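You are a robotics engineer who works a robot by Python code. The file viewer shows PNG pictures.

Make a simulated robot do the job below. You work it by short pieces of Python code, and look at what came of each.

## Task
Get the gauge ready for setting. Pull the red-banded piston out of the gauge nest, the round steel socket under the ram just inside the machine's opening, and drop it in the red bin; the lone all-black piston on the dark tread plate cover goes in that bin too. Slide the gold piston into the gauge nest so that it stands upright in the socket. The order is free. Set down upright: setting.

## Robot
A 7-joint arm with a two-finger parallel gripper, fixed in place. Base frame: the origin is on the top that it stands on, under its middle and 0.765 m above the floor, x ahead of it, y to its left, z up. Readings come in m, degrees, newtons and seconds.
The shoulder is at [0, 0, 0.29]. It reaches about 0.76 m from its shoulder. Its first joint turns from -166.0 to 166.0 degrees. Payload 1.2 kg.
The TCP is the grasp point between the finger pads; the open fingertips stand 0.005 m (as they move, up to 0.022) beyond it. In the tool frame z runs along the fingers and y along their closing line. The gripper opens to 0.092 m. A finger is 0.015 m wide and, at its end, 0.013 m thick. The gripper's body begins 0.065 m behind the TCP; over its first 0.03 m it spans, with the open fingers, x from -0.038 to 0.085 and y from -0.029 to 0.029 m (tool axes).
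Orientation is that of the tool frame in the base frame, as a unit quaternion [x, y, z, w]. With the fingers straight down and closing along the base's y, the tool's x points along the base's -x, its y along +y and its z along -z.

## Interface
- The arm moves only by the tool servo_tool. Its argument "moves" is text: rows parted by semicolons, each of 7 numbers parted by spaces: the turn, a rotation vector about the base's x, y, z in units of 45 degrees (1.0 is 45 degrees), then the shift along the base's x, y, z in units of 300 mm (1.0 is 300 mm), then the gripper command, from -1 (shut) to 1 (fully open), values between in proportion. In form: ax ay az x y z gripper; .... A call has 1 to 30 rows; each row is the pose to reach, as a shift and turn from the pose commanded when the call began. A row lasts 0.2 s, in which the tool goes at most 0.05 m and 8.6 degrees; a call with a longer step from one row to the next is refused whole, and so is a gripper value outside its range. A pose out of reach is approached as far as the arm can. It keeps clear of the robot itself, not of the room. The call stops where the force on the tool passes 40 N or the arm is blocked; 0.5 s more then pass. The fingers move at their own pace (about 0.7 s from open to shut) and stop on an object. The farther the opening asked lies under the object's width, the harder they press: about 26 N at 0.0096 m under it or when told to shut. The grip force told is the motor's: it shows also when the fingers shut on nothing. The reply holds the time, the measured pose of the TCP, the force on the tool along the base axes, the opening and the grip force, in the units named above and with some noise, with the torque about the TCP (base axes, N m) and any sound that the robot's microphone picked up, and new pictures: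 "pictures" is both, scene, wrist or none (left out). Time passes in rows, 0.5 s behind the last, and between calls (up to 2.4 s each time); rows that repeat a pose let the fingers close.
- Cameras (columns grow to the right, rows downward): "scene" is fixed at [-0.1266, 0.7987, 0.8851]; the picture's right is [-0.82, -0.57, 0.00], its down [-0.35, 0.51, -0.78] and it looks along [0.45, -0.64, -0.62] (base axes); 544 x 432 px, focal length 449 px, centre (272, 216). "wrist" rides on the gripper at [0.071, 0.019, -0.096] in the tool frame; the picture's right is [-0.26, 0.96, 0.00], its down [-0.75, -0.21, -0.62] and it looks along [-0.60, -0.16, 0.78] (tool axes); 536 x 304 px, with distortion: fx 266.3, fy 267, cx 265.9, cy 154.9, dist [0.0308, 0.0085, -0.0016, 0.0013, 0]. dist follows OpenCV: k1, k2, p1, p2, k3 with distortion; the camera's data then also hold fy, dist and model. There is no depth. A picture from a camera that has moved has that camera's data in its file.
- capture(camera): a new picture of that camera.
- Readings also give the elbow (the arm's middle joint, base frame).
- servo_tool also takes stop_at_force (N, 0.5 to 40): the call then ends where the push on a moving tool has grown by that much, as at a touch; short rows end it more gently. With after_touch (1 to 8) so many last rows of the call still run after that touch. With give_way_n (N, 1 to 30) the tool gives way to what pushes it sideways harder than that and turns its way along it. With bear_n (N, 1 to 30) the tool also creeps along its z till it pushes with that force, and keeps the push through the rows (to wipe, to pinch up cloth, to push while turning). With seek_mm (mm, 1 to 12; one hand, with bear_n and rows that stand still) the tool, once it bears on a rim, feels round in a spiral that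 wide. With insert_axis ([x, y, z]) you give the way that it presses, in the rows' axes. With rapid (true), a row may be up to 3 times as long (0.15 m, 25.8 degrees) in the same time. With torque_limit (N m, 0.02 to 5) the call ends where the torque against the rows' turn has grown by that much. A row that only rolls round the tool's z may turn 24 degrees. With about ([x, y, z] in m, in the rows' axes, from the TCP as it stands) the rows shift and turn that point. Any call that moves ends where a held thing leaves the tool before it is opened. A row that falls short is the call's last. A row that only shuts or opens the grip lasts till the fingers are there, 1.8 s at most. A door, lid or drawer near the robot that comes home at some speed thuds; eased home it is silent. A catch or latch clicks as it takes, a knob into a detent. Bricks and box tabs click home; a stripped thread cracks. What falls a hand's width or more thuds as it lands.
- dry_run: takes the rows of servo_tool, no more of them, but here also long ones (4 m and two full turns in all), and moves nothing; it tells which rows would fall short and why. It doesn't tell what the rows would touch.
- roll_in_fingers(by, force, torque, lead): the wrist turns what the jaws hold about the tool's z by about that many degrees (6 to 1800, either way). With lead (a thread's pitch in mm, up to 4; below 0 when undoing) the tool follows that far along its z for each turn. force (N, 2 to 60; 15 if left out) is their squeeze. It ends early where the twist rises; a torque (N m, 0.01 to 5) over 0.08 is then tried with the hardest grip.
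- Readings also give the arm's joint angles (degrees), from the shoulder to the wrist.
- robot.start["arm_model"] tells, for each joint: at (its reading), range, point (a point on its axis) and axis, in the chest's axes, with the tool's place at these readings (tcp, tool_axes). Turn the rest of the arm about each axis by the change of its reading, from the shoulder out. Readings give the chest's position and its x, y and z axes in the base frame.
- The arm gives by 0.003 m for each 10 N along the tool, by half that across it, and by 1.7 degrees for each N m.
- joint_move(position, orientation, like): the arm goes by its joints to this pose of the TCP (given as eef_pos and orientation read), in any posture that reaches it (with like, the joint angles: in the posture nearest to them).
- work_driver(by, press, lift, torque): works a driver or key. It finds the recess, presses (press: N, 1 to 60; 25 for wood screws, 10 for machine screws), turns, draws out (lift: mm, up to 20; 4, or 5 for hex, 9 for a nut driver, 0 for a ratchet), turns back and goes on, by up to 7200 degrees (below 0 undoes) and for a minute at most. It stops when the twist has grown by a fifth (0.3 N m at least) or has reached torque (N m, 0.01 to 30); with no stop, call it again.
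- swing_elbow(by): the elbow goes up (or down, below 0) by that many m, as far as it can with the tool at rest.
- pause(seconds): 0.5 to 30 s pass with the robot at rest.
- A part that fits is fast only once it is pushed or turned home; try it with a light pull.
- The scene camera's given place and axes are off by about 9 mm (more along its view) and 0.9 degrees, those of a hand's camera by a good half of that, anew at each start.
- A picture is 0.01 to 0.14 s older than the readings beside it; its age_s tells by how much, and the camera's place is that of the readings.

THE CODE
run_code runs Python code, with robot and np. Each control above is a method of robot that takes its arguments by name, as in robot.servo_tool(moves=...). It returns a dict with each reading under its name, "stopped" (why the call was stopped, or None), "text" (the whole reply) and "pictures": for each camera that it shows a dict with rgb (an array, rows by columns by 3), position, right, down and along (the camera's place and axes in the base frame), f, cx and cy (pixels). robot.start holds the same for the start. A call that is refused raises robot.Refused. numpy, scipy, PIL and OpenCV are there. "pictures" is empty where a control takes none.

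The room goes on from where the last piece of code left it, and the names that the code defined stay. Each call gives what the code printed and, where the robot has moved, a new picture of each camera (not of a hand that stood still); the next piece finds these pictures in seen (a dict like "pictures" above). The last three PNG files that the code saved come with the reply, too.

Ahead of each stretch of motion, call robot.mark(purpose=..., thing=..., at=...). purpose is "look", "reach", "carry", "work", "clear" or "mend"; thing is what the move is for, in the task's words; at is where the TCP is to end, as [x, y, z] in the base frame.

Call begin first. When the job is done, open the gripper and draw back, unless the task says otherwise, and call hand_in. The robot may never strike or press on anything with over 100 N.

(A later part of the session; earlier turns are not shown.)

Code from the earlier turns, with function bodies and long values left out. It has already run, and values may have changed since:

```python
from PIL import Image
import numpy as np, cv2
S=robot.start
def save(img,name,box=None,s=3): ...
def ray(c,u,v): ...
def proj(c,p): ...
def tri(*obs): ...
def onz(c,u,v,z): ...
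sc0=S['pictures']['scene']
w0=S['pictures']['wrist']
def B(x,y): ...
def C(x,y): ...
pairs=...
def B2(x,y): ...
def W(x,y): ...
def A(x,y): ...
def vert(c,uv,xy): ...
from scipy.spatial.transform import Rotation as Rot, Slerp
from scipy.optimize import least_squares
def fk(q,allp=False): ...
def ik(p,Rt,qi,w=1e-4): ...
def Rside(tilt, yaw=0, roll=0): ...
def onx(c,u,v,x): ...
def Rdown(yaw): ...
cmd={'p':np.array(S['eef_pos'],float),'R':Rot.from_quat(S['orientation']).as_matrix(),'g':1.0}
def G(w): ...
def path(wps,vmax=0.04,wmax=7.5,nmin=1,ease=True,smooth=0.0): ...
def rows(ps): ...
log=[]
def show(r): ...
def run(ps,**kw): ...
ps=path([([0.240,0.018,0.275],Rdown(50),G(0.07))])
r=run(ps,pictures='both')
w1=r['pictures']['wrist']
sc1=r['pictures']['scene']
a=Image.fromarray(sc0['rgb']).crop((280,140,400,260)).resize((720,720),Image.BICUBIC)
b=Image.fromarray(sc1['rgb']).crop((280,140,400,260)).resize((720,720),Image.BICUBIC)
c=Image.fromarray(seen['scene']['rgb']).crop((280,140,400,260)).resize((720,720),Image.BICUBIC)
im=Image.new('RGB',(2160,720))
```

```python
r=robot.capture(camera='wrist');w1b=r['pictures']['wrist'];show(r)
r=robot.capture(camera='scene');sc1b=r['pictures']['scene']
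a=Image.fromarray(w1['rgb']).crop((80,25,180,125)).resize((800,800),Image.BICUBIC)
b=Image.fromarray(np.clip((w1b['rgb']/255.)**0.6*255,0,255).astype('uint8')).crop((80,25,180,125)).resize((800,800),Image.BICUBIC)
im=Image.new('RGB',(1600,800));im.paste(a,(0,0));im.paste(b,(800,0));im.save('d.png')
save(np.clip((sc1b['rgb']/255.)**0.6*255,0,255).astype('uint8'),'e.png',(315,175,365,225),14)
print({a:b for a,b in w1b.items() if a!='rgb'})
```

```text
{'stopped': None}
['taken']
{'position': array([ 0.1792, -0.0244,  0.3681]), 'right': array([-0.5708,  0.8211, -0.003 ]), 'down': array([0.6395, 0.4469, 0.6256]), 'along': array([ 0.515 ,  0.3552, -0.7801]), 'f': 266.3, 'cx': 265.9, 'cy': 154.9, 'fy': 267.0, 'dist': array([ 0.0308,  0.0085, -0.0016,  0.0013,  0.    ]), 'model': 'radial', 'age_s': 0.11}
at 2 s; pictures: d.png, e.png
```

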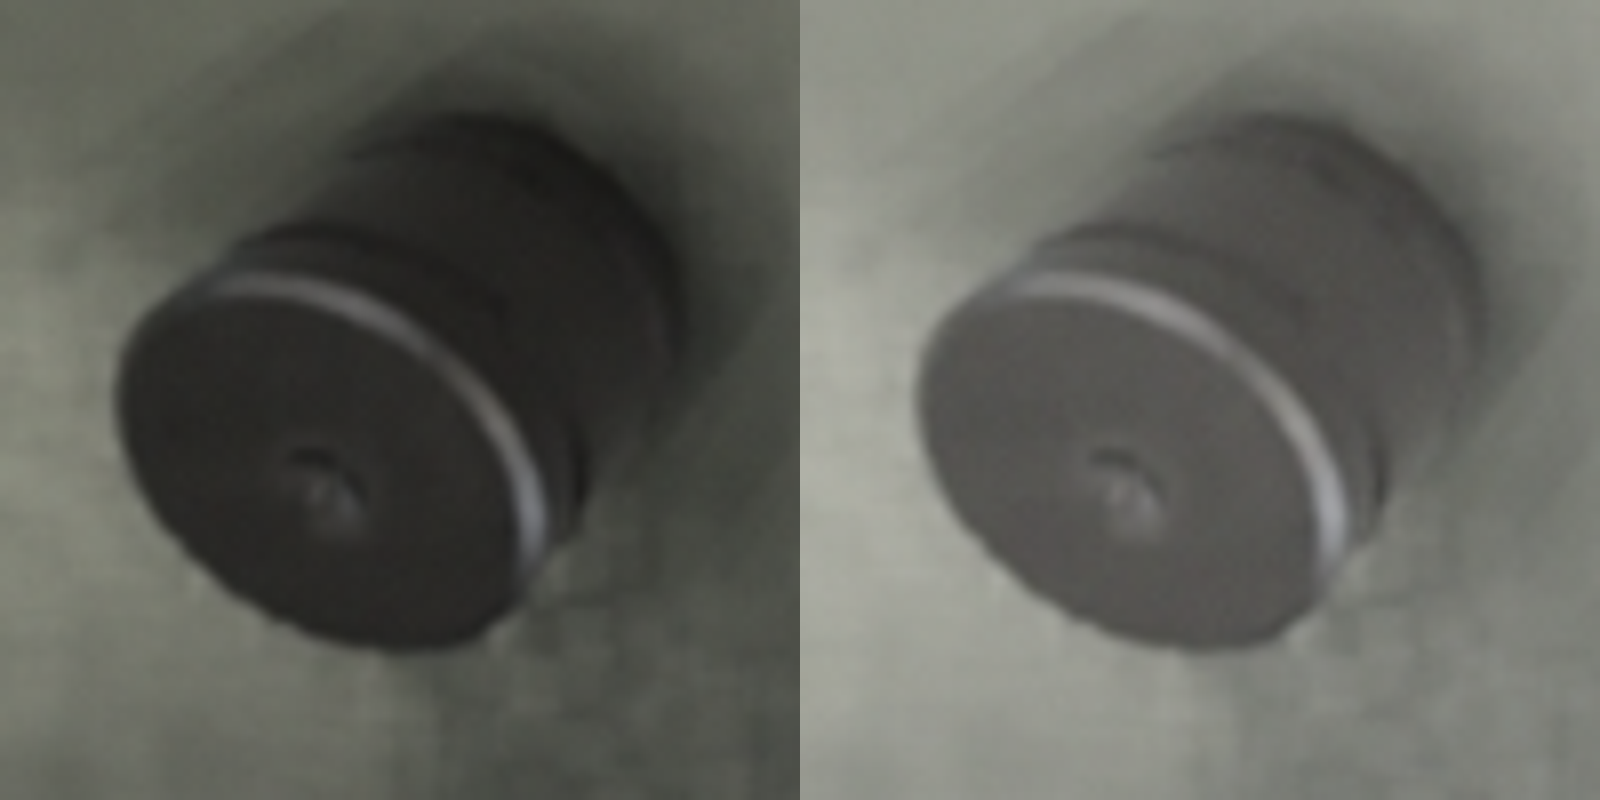

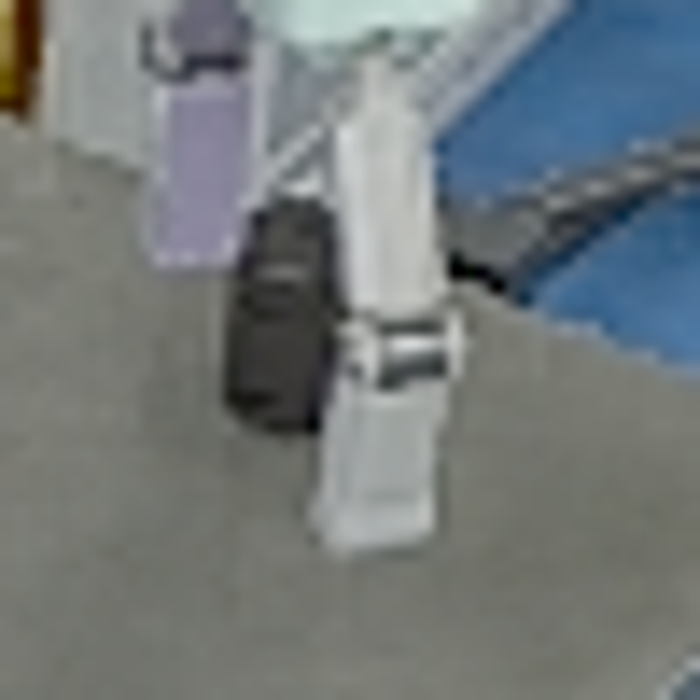

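```python
def D(x,y): return (80+(x+.5)/8-.5,25+(y+.5)/8-.5)
p,e=tri((sc1b,335.7-1,191.5-3.7),(w1b,*D(330,472)));print(p,e)
pts=np.array([onz(w1b,*D(*q),p[2]) for q in [(113,400),(160,515),(280,622),(400,652),(500,615),(548,520),(500,400),(400,305),(250,270),(150,315)]])
def circ(pts):
    f=lambda c:np.linalg.norm(pts[:,:2]-c[:2],axis=1)-c[2]
    r=least_squares(f,np.r_[pts[:,:2].mean(0),0.012]);return r.x.round(4),np.abs(r.fun).max().round(4)
cc,_=circ(pts);print(cc,_)
pb=np.array([onz(w1b,*D(*q),0.199) for q in [(400,135),(480,113),(570,140),(650,215),(685,310)]]);print(circ(pb))
bp=np.array([cc[0],cc[1],p[2]])
robot.mark(purpose='reach',thing='all-black piston',at=[float(bp[0]),float(bp[1]),0.232])
r=run(path([([bp[0]-0.002,bp[1]+0.006,0.270],Rdown(55),G(0.065)),([bp[0],bp[1],0.260],Rdown(57),G(0.06))],vmax=0.03,smooth=0.5),pictures='both')
w2=r['pictures']['wrist'];sc2=r['pictures']['scene']
save(w2['rgb'],'a.png',None,2.5)
```

```text
[ 0.2716 -0.0532  0.2367] [0.0011, 0.0011]
[ 0.2701 -0.0526  0.0129] 0.0003
(array([ 0.2715, -0.0534,  0.0122]), np.float64(0.0001))
{'stopped': None, 'clock': 3.9, 'eef_pos': [0.2724, -0.053, 0.2589], 'orientation': [-0.477, 0.879, 0.002, 0.0], 'contact_force': [-0.3, -0.5, -0.4], 'torque': [0.02, 0.0, 0.01], 'opening': 0.0596, 'grasp_force': 0.2, 'joint angles': [-6.8, 1.4, -18.5, 122.4, -1.2, 56.4, -67.8]}
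["joints allow a turn about the tool's z of: [240.0, -100.0]"]
meas-cmd [ 0.0023 -0.0004 -0.0011] [ 0.2   0.11 -0.03]
at 4 s; pictures: scene, wrist, a.png
```

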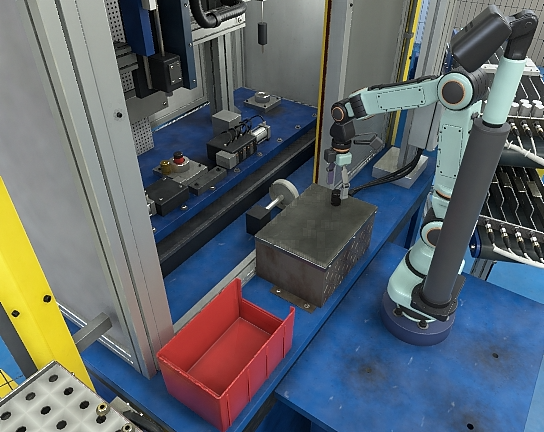

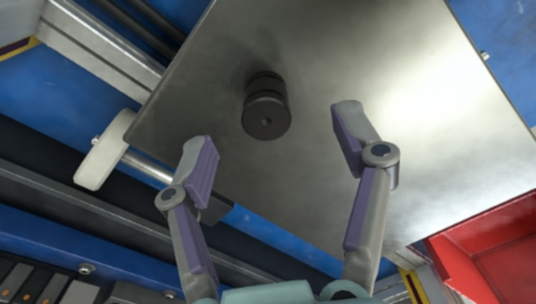

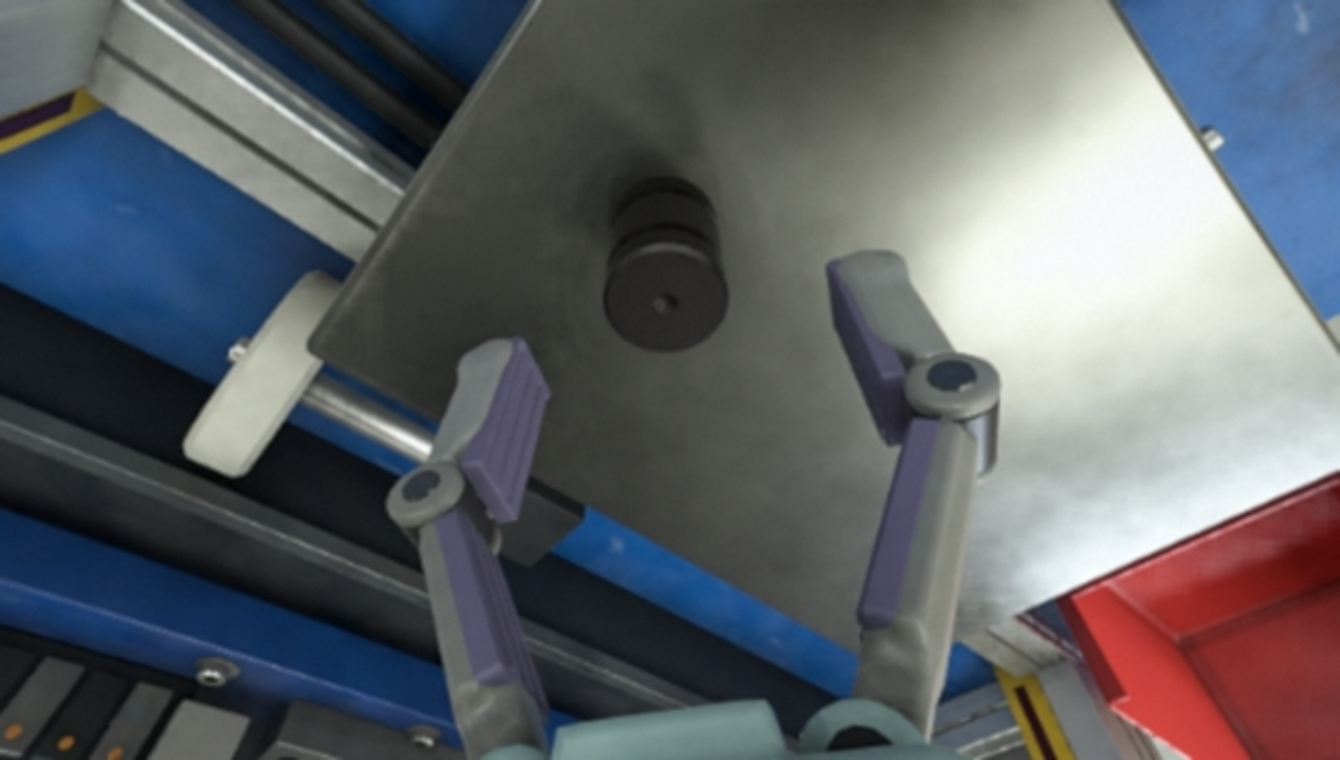

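```python
r2=log[-1]
print(tri((w1b,*D(328,490)),(w2,*W(665,301))), onz(w2,*W(666,298),0.2367))
def toolcam(r,c=None):
    c=c or r['pictures']['wrist'];R=Rot.from_quat(r['orientation']).as_matrix();R=R
    t=dict(c);t['position']=R.T@(c['position']-np.array(r['eef_pos']))
    for k in('right','down','along'): t[k]=R.T@c[k]
    return t
tc=toolcam(r2);print({k:np.round(tc[k],4) for k in('position','right','down','along')})
def ony(c,u,v,y):
    o,d=ray(c,u,v);return (o+d*(y-o[1])/d[1]).round(4)
for q in [(520,338),(550,393),(478,460),(515,518)]: print('L',ony(tc,*W(*q),-0.0298))
save(w2['rgb'],'a.png',(140,85,420,235),5)
```

```text
(array([ 0.2729, -0.0539,  0.2328]), [0.0013, 0.0013]) [ 0.2691 -0.0565  0.2367]
{'position': array([ 0.0723,  0.0188, -0.0938]), 'right': array([-2.603e-01,  9.656e-01, -7.000e-04]), 'down': array([-0.7528, -0.2034, -0.6261]), 'along': array([-0.6047, -0.1625,  0.7797])}
L [ 0.0056 -0.0298  0.0184]
L [-0.0106 -0.0298  0.0199]
L [ 0.007  -0.0298 -0.0178]
L [-0.0078 -0.0298 -0.0176]
at 4 s; pictures: a.png
```

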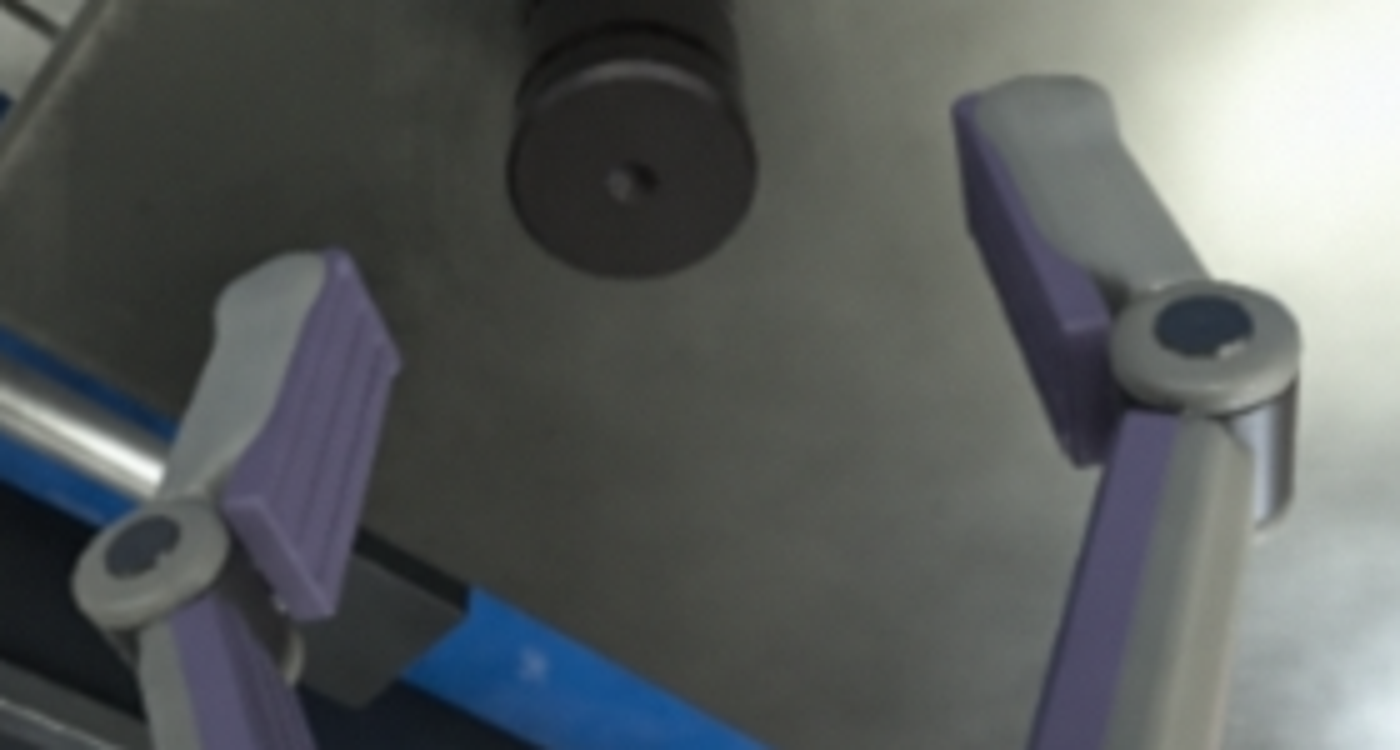

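```python
robot.mark(purpose='reach',thing='all-black piston',at=[0.272,-0.054,0.231])
tp=np.array([0.2712,-0.0540,0.232])
ps=path([(tp,Rdown(57),G(0.05))],vmax=0.016,nmin=3)
ps+= [(tp,Rdown(57),G(0.03)),(tp,Rdown(57),-1)]
r=run(ps,pictures='both')
w3=r['pictures']['wrist'];sc3=r['pictures']['scene'];r3=r
save(w3['rgb'],'a.png',(140,85,420,235),5)
```

```text
{'stopped': None, 'clock': 6.1, 'eef_pos': [0.2724, -0.0559, 0.2311], 'orientation': [-0.478, 0.878, 0.001, 0.001], 'contact_force': [-1.0, 0.8, 1.8], 'torque': [-0.01, -0.01, 0.0], 'opening': 0.0259, 'grasp_force': 25.9, 'joint angles': [-6.0, 4.5, -18.8, 125.6, -2.6, 50.2, -67.8]}
['mean force: [-0.38, 0.01, 0.31]', "joints allow a turn about the tool's z of: [240.0, -100.0]"]
meas-cmd [ 0.0012 -0.0019 -0.0009] [ 0.16 -0.05  0.13]
at 6 s; pictures: scene, wrist, a.png
```

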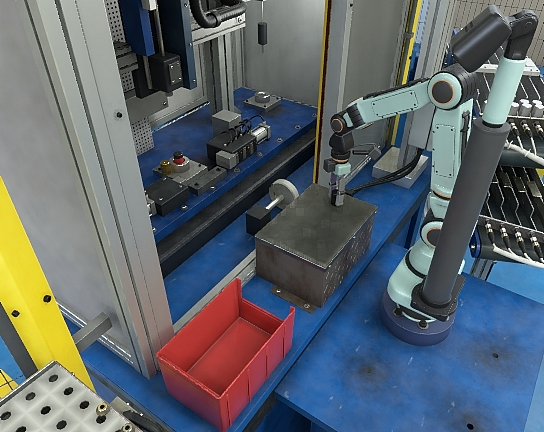

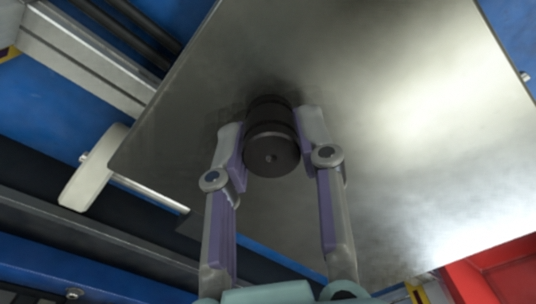

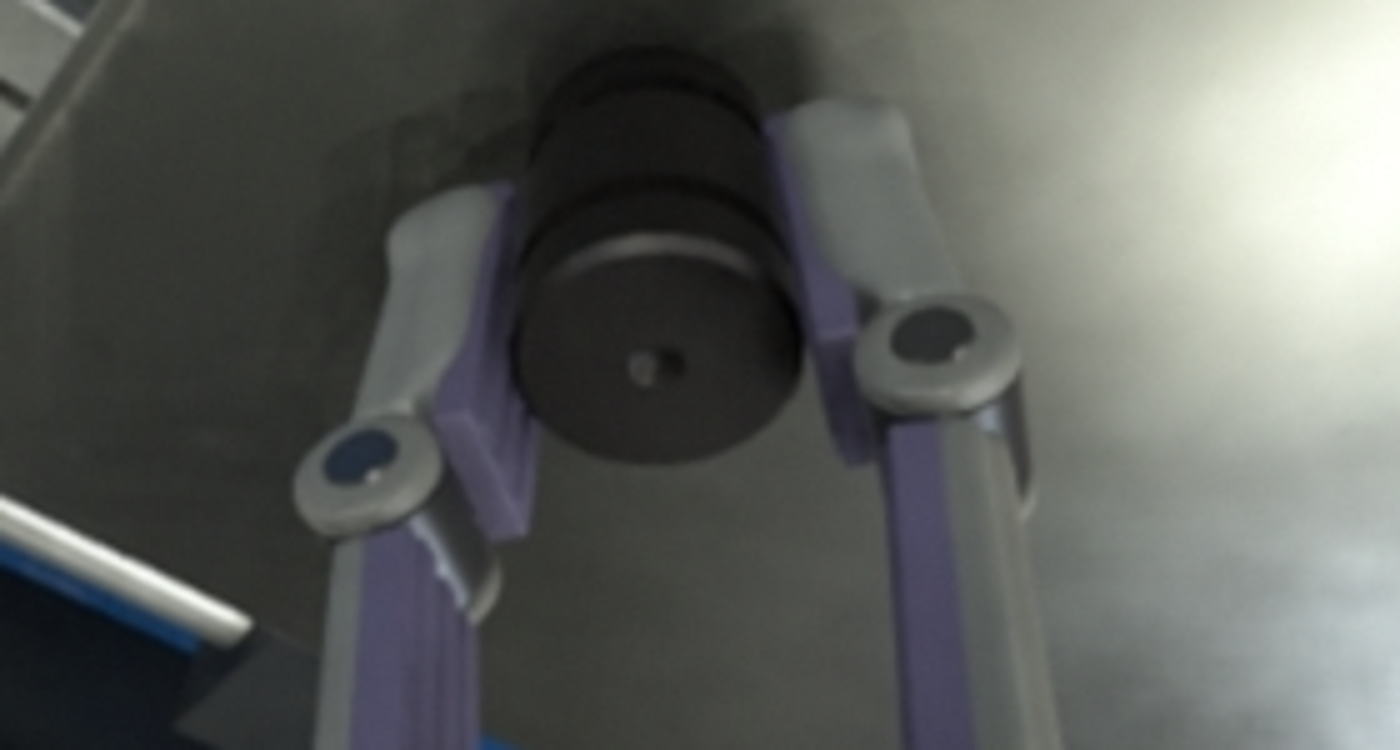

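```python
def Ac(x,y): u,v=A(x,y);return u-1,v-3.7
print('floor corner',tri((sc0,*Ac(600,793)),(w1,*W(1175,575))))
print('tab',tri((sc0,*Ac(600,699)),(w1,*W(1048,627))))
for z in (0.17,0.18,0.19):
    print(z,[onz(sc0,*Ac(*p),z) for p in [(392,886),(552,996),(735,768),(595,697)]])
print('post',[onz(sc0,*Ac(*p),0.065) for p in [(375,946),(395,930)]],[onx(sc0,*Ac(*p),0.372) for p in [(435,835),(345,400),(265,0)]])
for k,(a,b) in pairs.items():
    u,v=B(*a);print(k,tri((sc0,u-1,v-3.7),(w0,*C(*b))))
ps=path([([0.271,-0.045,0.275],Rdown(60),-1),([0.262,0.14,0.285],Rdown(85),-1),([0.252,0.375,0.265],Rdown(108),-1),([0.250,0.385,0.135],Rdown(110),-1)],vmax=0.042,smooth=1.2)
print(len(ps));print(robot.dry_run(moves=rows(ps))['text'])
for p,R,g in ps: print(p.round(3))
```

```text
floor corner (array([0.2689, 0.3492, 0.1585]), [0.001, 0.001])
tab (array([0.3135, 0.2884, 0.1887]), [0.0004, 0.0004])
0.17 [array([0.3347, 0.5135, 0.17  ]), array([0.1805, 0.5131, 0.17  ]), array([0.1864, 0.2728, 0.17  ]), array([0.3309, 0.2751, 0.17  ])]
0.18 [array([0.3283, 0.5175, 0.18  ]), array([0.1762, 0.5171, 0.18  ]), array([0.182 , 0.2802, 0.18  ]), array([0.3245, 0.2824, 0.18  ])]
0.19 [array([0.3218, 0.5215, 0.19  ]), array([0.1719, 0.5211, 0.19  ]), array([0.1777, 0.2875, 0.19  ]), array([0.3181, 0.2898, 0.19  ])]
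post [array([0.3719, 0.5197, 0.065 ]), array([0.3693, 0.5   , 0.065 ])] [array([0.372 , 0.4398, 0.1231]), array([0.372 , 0.4357, 0.5363]), array([0.372 , 0.4319, 0.7561])]
redtop (array([0.7211, 0.0461, 0.2437]), [0.0015, 0.0015])
goldtop (array([0.7309, 0.0882, 0.2333]), [0.0003, 0.0003])
boltA (array([ 0.6182, -0.0025,  0.2061]), [0.001, 0.001])
boltB (array([0.6199, 0.0875, 0.2036]), [0.0011, 0.0011])
pl1 (array([0.6809, 0.0062, 0.2016]), [0.001, 0.001])
scr1 (array([0.5956, 0.0529, 0.1833]), [0.0011, 0.0011])
scr2 (array([0.597 , 0.1631, 0.1824]), [0.0015, 0.0015])
scr0 (array([ 0.5968, -0.0574,  0.1837]), [0.0005, 0.0005])
blk1 (array([0.6258, 0.1381, 0.2239]), [0.0008, 0.0008])
blk2 (array([0.6848, 0.1378, 0.2249]), [0.0013, 0.0013])
16
every row is in reach
[ 0.271 -0.049  0.254]
[ 0.27  -0.021  0.27 ]
[0.268 0.015 0.278]
[0.266 0.055 0.28 ]
[0.264 0.096 0.283]
[0.262 0.136 0.283]
[0.26  0.177 0.282]
[0.259 0.217 0.278]
[0.257 0.258 0.275]
[0.255 0.298 0.272]
[0.254 0.337 0.267]
[0.252 0.364 0.25 ]
[0.251 0.378 0.22 ]
[0.251 0.382 0.18 ]
[0.25  0.384 0.149]
[0.25  0.385 0.135]
at 6 s; pictures: scene, wrist
```

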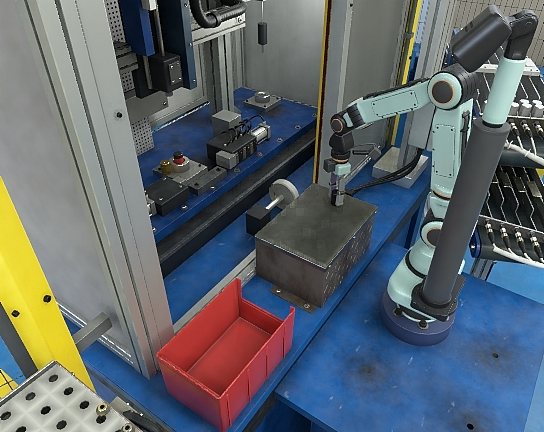

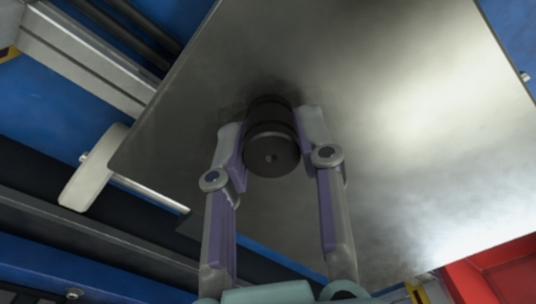

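```python
tp=np.array([0.247,0.385,0.130])
robot.mark(purpose='carry',thing='all-black piston',at=tp.tolist())
ps=path([([0.271,-0.045,0.275],Rdown(60),-1),([0.260,0.14,0.285],Rdown(85),-1),([0.248,0.375,0.265],Rdown(108),-1),(tp,Rdown(110),-1)],vmax=0.04,smooth=1.2)
r=run(ps,pictures='both')
w4=r['pictures']['wrist'];sc4=r['pictures']['scene'];r4=r
save(sc4['rgb'],'a.png',(120,200,340,432),4)
```

```text
{'stopped': None, 'clock': 10.0, 'eef_pos': [0.2478, 0.3849, 0.1292], 'orientation': [0.819, -0.574, -0.001, 0.001], 'contact_force': [0.3, -1.0, -1.1], 'torque': [0.0, 0.03, 0.02], 'opening': 0.0259, 'grasp_force': 25.8, 'joint angles': [-52.5, 46.1, 9.1, 82.7, 10.2, 51.2, -59.1]}
["joints allow a turn about the tool's z of: [270.0, -150.0]"]
meas-cmd [ 0.0008 -0.0001 -0.0008] [-0.03  0.16 -0.05]
at 10 s; pictures: scene, wrist, a.png
```

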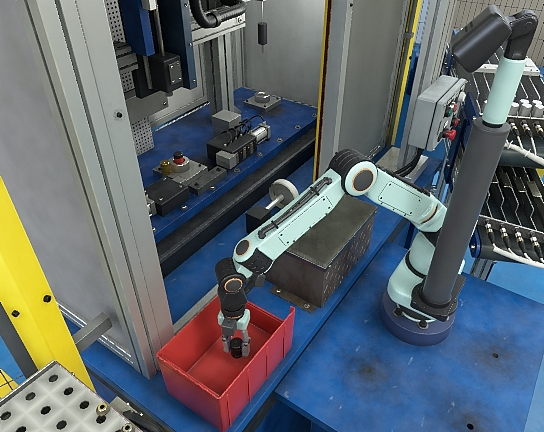

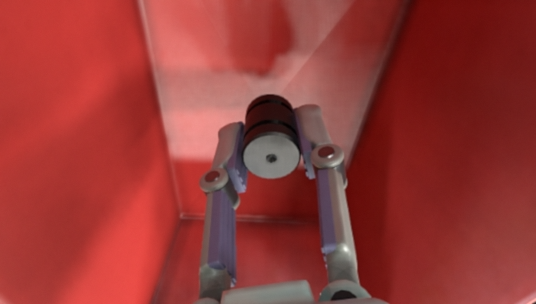

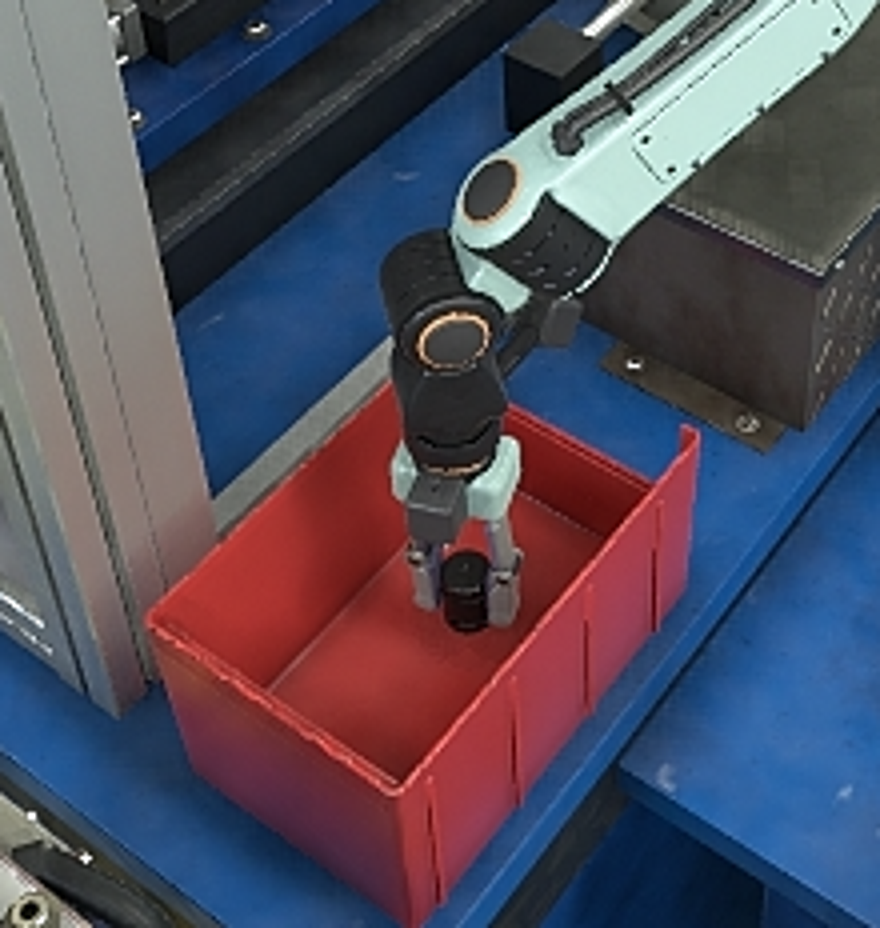

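```python
def slerp(Ra,Rb,t): return Slerp([0,1],Rot.from_matrix(np.array([Ra,Rb])))(t).as_matrix()
def tonest(yaw,tilt=24):
    Rn=Rside(tilt,yaw);R0=cmd['R'];g=G(0.05)
    d=np.array([np.cos(np.radians(yaw)),np.sin(np.radians(yaw)),0])
    pre=np.array([0.721,0.046,0.275])-0.085*d
    return [([0.249,0.378,0.255],R0,g),([0.33,0.22,0.32],slerp(R0,Rn,0.35),g),([0.50,0.06,0.32],slerp(R0,Rn,0.8),g),(pre,Rn,g)]
for yaw in (0,10,18):
    ps=path(tonest(yaw),vmax=0.044,smooth=1.5)
    q=np.array(r4['joint angles'])
    print('yaw',yaw,len(ps))
    for p,R,g in ps:
        q,e,ea=ik(p,R,q);pts=fk(q,True)[2]
        if yaw==10: print(p.round(3),q,round(e,4),'wrist',pts[5].round(2),'cam',(p+R@[0.071,0.019,-0.096]).round(2))
    d=np.array([np.cos(np.radians(yaw)),np.sin(np.radians(yaw)),0])
    ps2=ps+[(np.array([0.721,0.046,0.24])-0.012*d,ps[-1][1],0)]
    print(robot.dry_run(moves=rows(ps2))['text'])
```

```text
yaw 0 18
every row is in reach
yaw 10 19
[0.247 0.384 0.153] [-52.7  43.3   9.   82.4  10.5  54.1 -59.3] 0.0 wrist [0.25 0.38 0.35] cam [0.25 0.31 0.25]
[0.248 0.381 0.195] [-52.8  39.1   8.5  80.5  10.8  60.3 -60.1] 0.0 wrist [0.25 0.38 0.39] cam [0.25 0.31 0.29]
[0.253 0.372 0.23 ] [-52.1  35.3   7.7  79.2  10.7  65.4 -61.3] 0.0 wrist [0.25 0.37 0.43] cam [0.26 0.3  0.33]
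[0.262 0.353 0.257] [-54.5  31.4   2.6  79.8  11.5  68.2 -66.9] 0.0 wrist [0.25 0.36 0.45] cam [0.27 0.28 0.35]
[0.275 0.327 0.276] [-59.3  27.4  -5.7  83.   14.   67.8 -76.8] 0.0 wrist [0.25 0.34 0.47] cam [0.28 0.26 0.38]
[0.292 0.295 0.289] [-63.3  23.4 -13.3  87.9  17.5  64.8 -88. ] 0.0 wrist [0.25 0.31 0.48] cam [0.29 0.23 0.39]
[0.309 0.263 0.302] [-66.6  19.6 -19.4  92.6  21.9  60.6 -99.5] 0.0 wrist [0.25 0.28 0.49] cam [0.31 0.21 0.41]
[0.328 0.232 0.312] [ -68.    16.5  -23.7   96.8   25.2   55.  -110. ] 0.0 wrist [0.25 0.26 0.49] cam [0.32 0.18 0.42]
[0.35  0.204 0.318] [ -67.6   14.1  -26.8  100.7   26.3   48.1 -118.9] 0.0 wrist [0.26 0.23 0.49] cam [0.34 0.16 0.43]
[0.376 0.177 0.32 ] [ -65.7   12.7  -29.5  104.1   24.9   40.2 -126.5] 0.0 wrist [0.27 0.2  0.48] cam [0.36 0.13 0.43]
[0.403 0.152 0.32 ] [ -62.6   12.4  -32.1  106.8   21.5   31.7 -133.3] 0.0 wrist [0.28 0.17 0.48] cam [0.38 0.11 0.43]
[0.43  0.126 0.32 ] [ -58.5   12.8  -34.7  108.9   16.4   23.1 -140.1] 0.0 wrist [0.3  0.14 0.46] cam [0.41 0.09 0.43]
[0.457 0.101 0.32 ] [ -53.4   14.3  -37.3  110.     9.7   14.5 -147.1] 0.0 wrist [0.31 0.11 0.45] cam [0.43 0.07 0.43]
[0.486 0.079 0.318] [ -47.    17.7  -39.2  109.3    1.2    6.2 -153.6] 0.0 wrist [0.33 0.08 0.44] cam [0.45 0.05 0.43]
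[0.519 0.061 0.312] [ -39.9   23.4  -39.9  106.1   -7.6   -1.  -159.1] 0.0 wrist [0.36 0.06 0.42] cam [0.48 0.03 0.42]
[0.555 0.049 0.302] [ -32.8   30.6  -39.4  100.1  -15.2   -6.6 -162.7] 0.0 wrist [0.39 0.04 0.4 ] cam [0.51 0.02 0.41]
[0.594 0.04  0.289] [ -26.2   38.8  -38.3   91.7  -21.1  -11.1 -165.4] 0.0 wrist [0.42 0.02 0.38] cam [0.54 0.01 0.4 ]
[0.624 0.034 0.279] [ -21.5   45.2  -37.4   83.8  -24.6  -13.5 -166.9] 0.0 wrist [0.45 0.01 0.36] cam [0.57 0.01 0.38]
[0.637 0.031 0.275] [ -19.3   48.2  -37.    79.6  -26.1  -14.3 -167.4] 0.0 wrist [ 0.46 -0.    0.35] cam [0.58 0.   0.38]
every row is in reach
yaw 18 20
every row is in reach
at 10 s; pictures: scene, wrist
```

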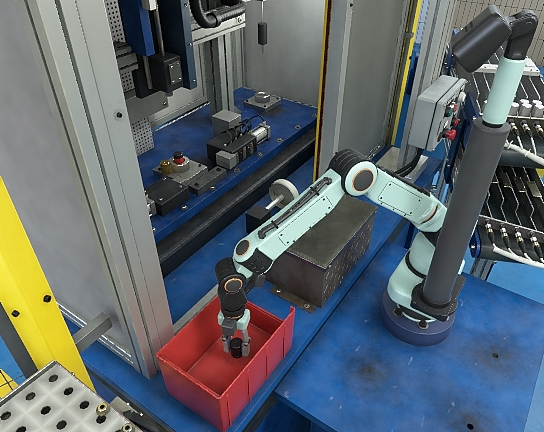

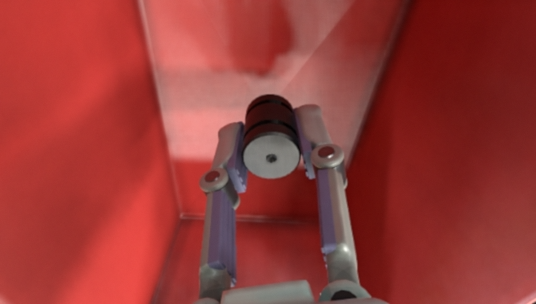

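```python
robot.mark(purpose='clear',thing='all-black piston',at=[0.249,0.378,0.255])
r=run([(cmd['p'],cmd['R'],G(0.05))],pictures='wrist');save(r['pictures']['wrist']['rgb'],'b.png',None,1.5)
ps=path(tonest(12),vmax=0.044,smooth=1.5)
robot.mark(purpose='reach',thing='red-banded piston',at=ps[-1][0].round(3).tolist())
r=run(ps,pictures='both')
w5=r['pictures']['wrist'];sc5=r['pictures']['scene'];r5=r
save(w5['rgb'],'a.png',None,2.5)
save(sc5['rgb'],'c.png',(120,40,340,240),5)
```

```text
{'stopped': None, 'clock': 10.8, 'eef_pos': [0.2478, 0.385, 0.1293], 'orientation': [0.819, -0.574, -0.002, 0.001], 'contact_force': [-0.1, 0.4, 0.1], 'torque': [-0.02, 0.02, -0.02], 'opening': 0.0502, 'grasp_force': 0.1, 'joint angles': [-52.5, 46.1, 9.1, 82.7, 10.2, 51.2, -59.1]}
['mean force: [0.03, 0.09, -0.65]', "joints allow a turn about the tool's z of: [270.0, -150.0]"]
meas-cmd [ 0.0008  0.     -0.0007] [ 0.04  0.25 -0.05]
{'stopped': None, 'clock': 15.2, 'eef_pos': [0.6374, 0.0266, 0.2741], 'orientation': [0.834, 0.088, 0.542, -0.057], 'contact_force': [-0.3, 0.0, -0.4], 'torque': [0.03, -0.01, 0.01], 'opening': 0.0502, 'grasp_force': 0.1, 'joint angles': [-22.0, 51.4, -46.3, 78.7, -33.3, -17.5, -164.2]}
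["joints allow a turn about the tool's z of: [360.0, -110.0]"]
meas-cmd [-0.0005 -0.0017 -0.0009] [-0.01 -0.04  0.03]
at 15 s; pictures: scene, wrist, b.png, a.png, c.png
```

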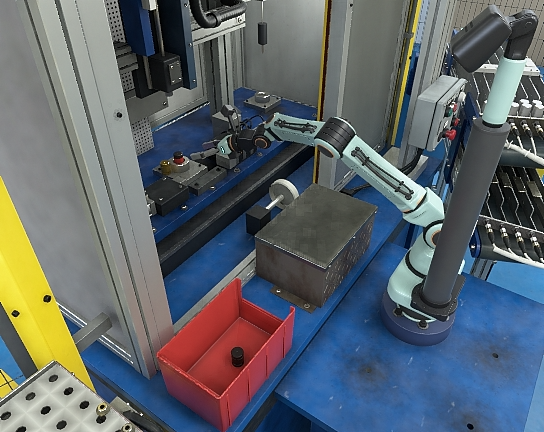

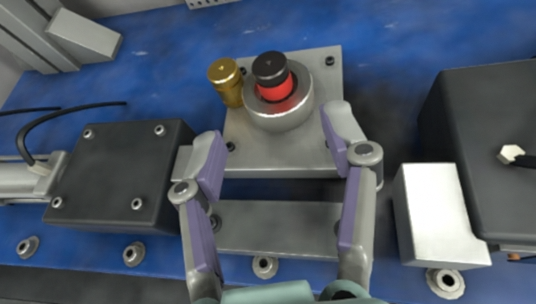

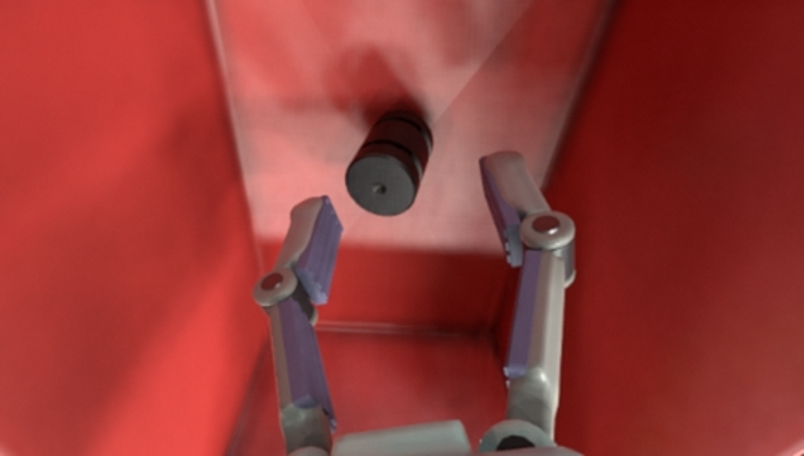

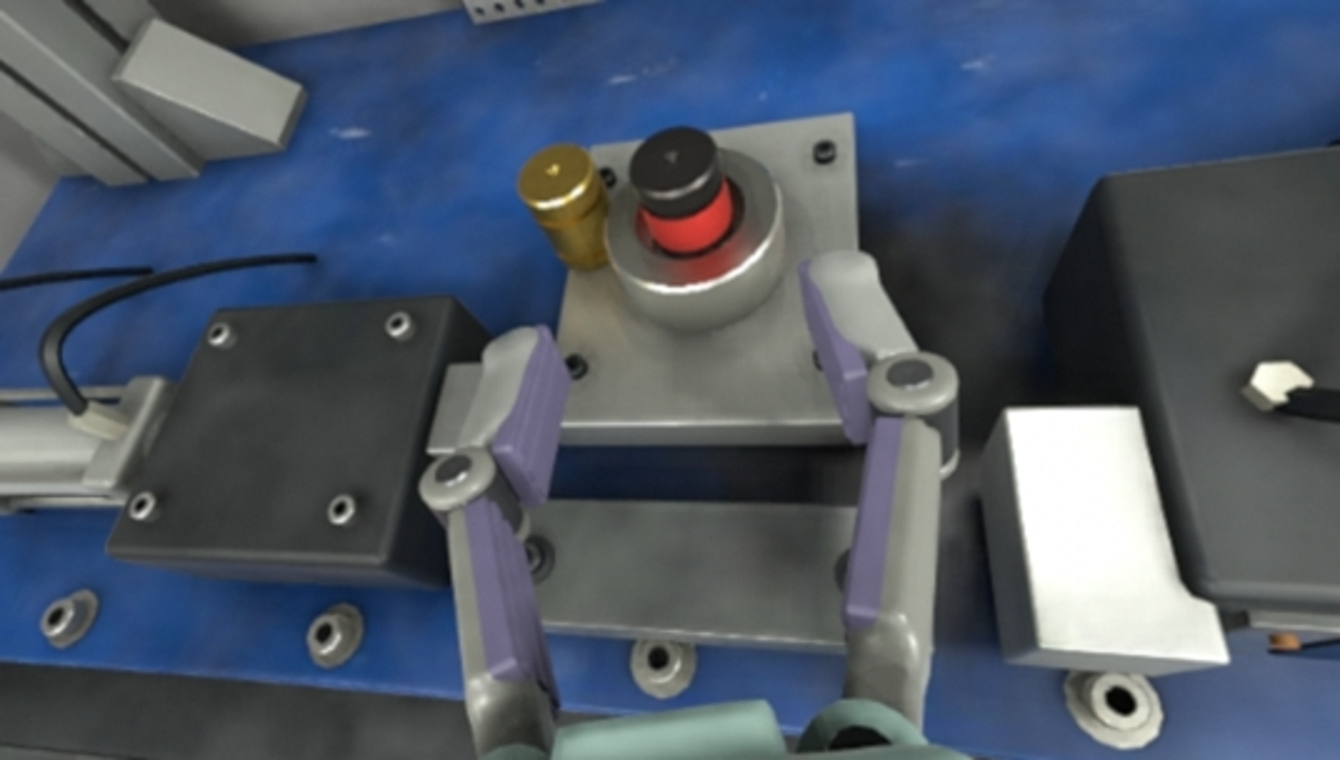

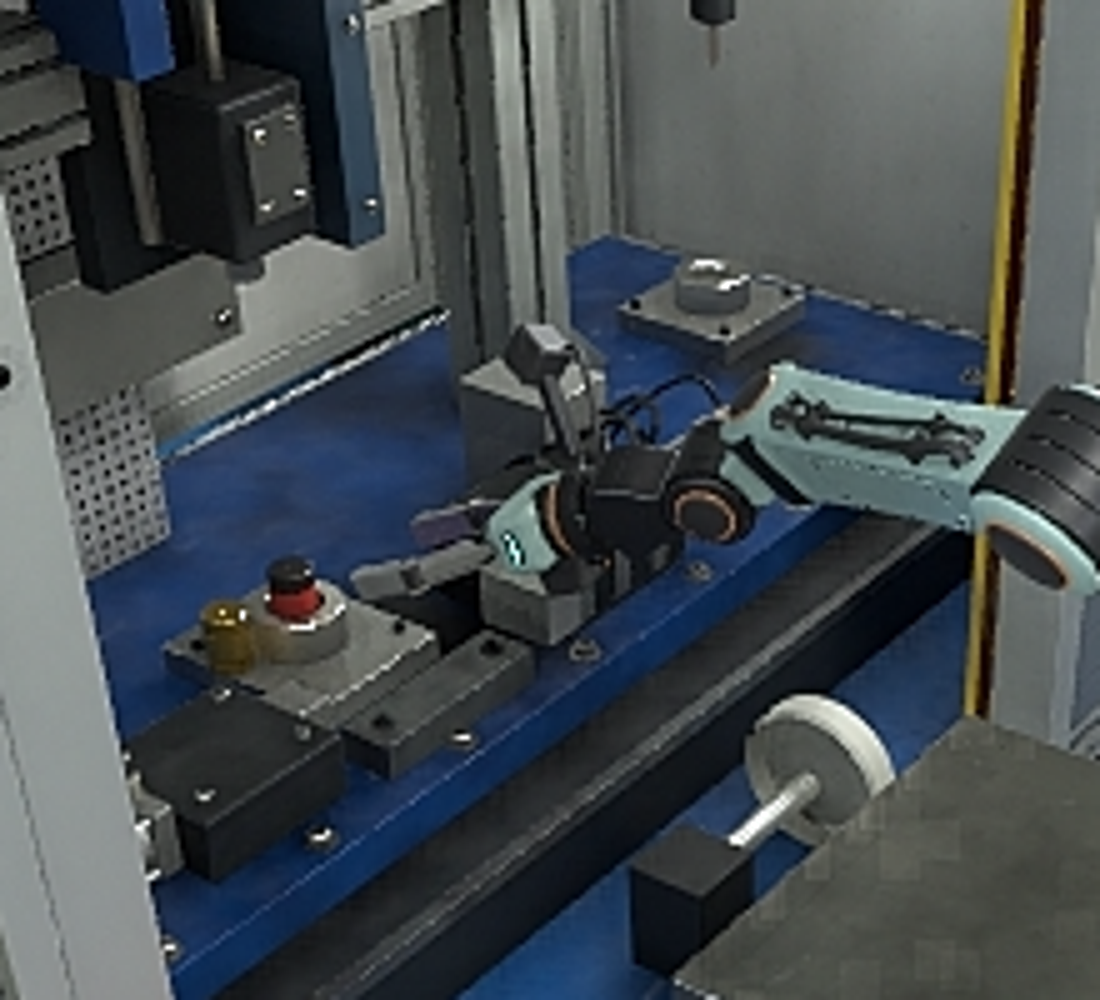

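```python
caps=[robot.capture(camera='wrist')['pictures']['wrist'] for i in range(3)]
print([c['position'] for c in caps],w5['position'])
w5m=dict(caps[0]);w5m['rgb']=np.mean([c['rgb'] for c in caps],0).astype('uint8')
save(w5m['rgb'],'a.png',(195,35,355,185),8)
scs=[robot.capture(camera='scene')['pictures']['scene'] for i in range(4)]
sc5m=dict(scs[0]);sc5m['rgb']=np.mean([c['rgb'] for c in scs],0).astype('uint8')
save(sc5m['rgb'],'b.png',(145,135,245,215),12)
save(w0['rgb'],'c.png',(260,200,370,290),12)
```

```text
[array([ 0.5846, -0.0036,  0.3772]), array([ 0.5846, -0.0036,  0.3772]), array([ 0.5846, -0.0036,  0.3772])] [ 0.5846 -0.0036  0.3772]
at 15 s; pictures: a.png, b.png, c.png
```

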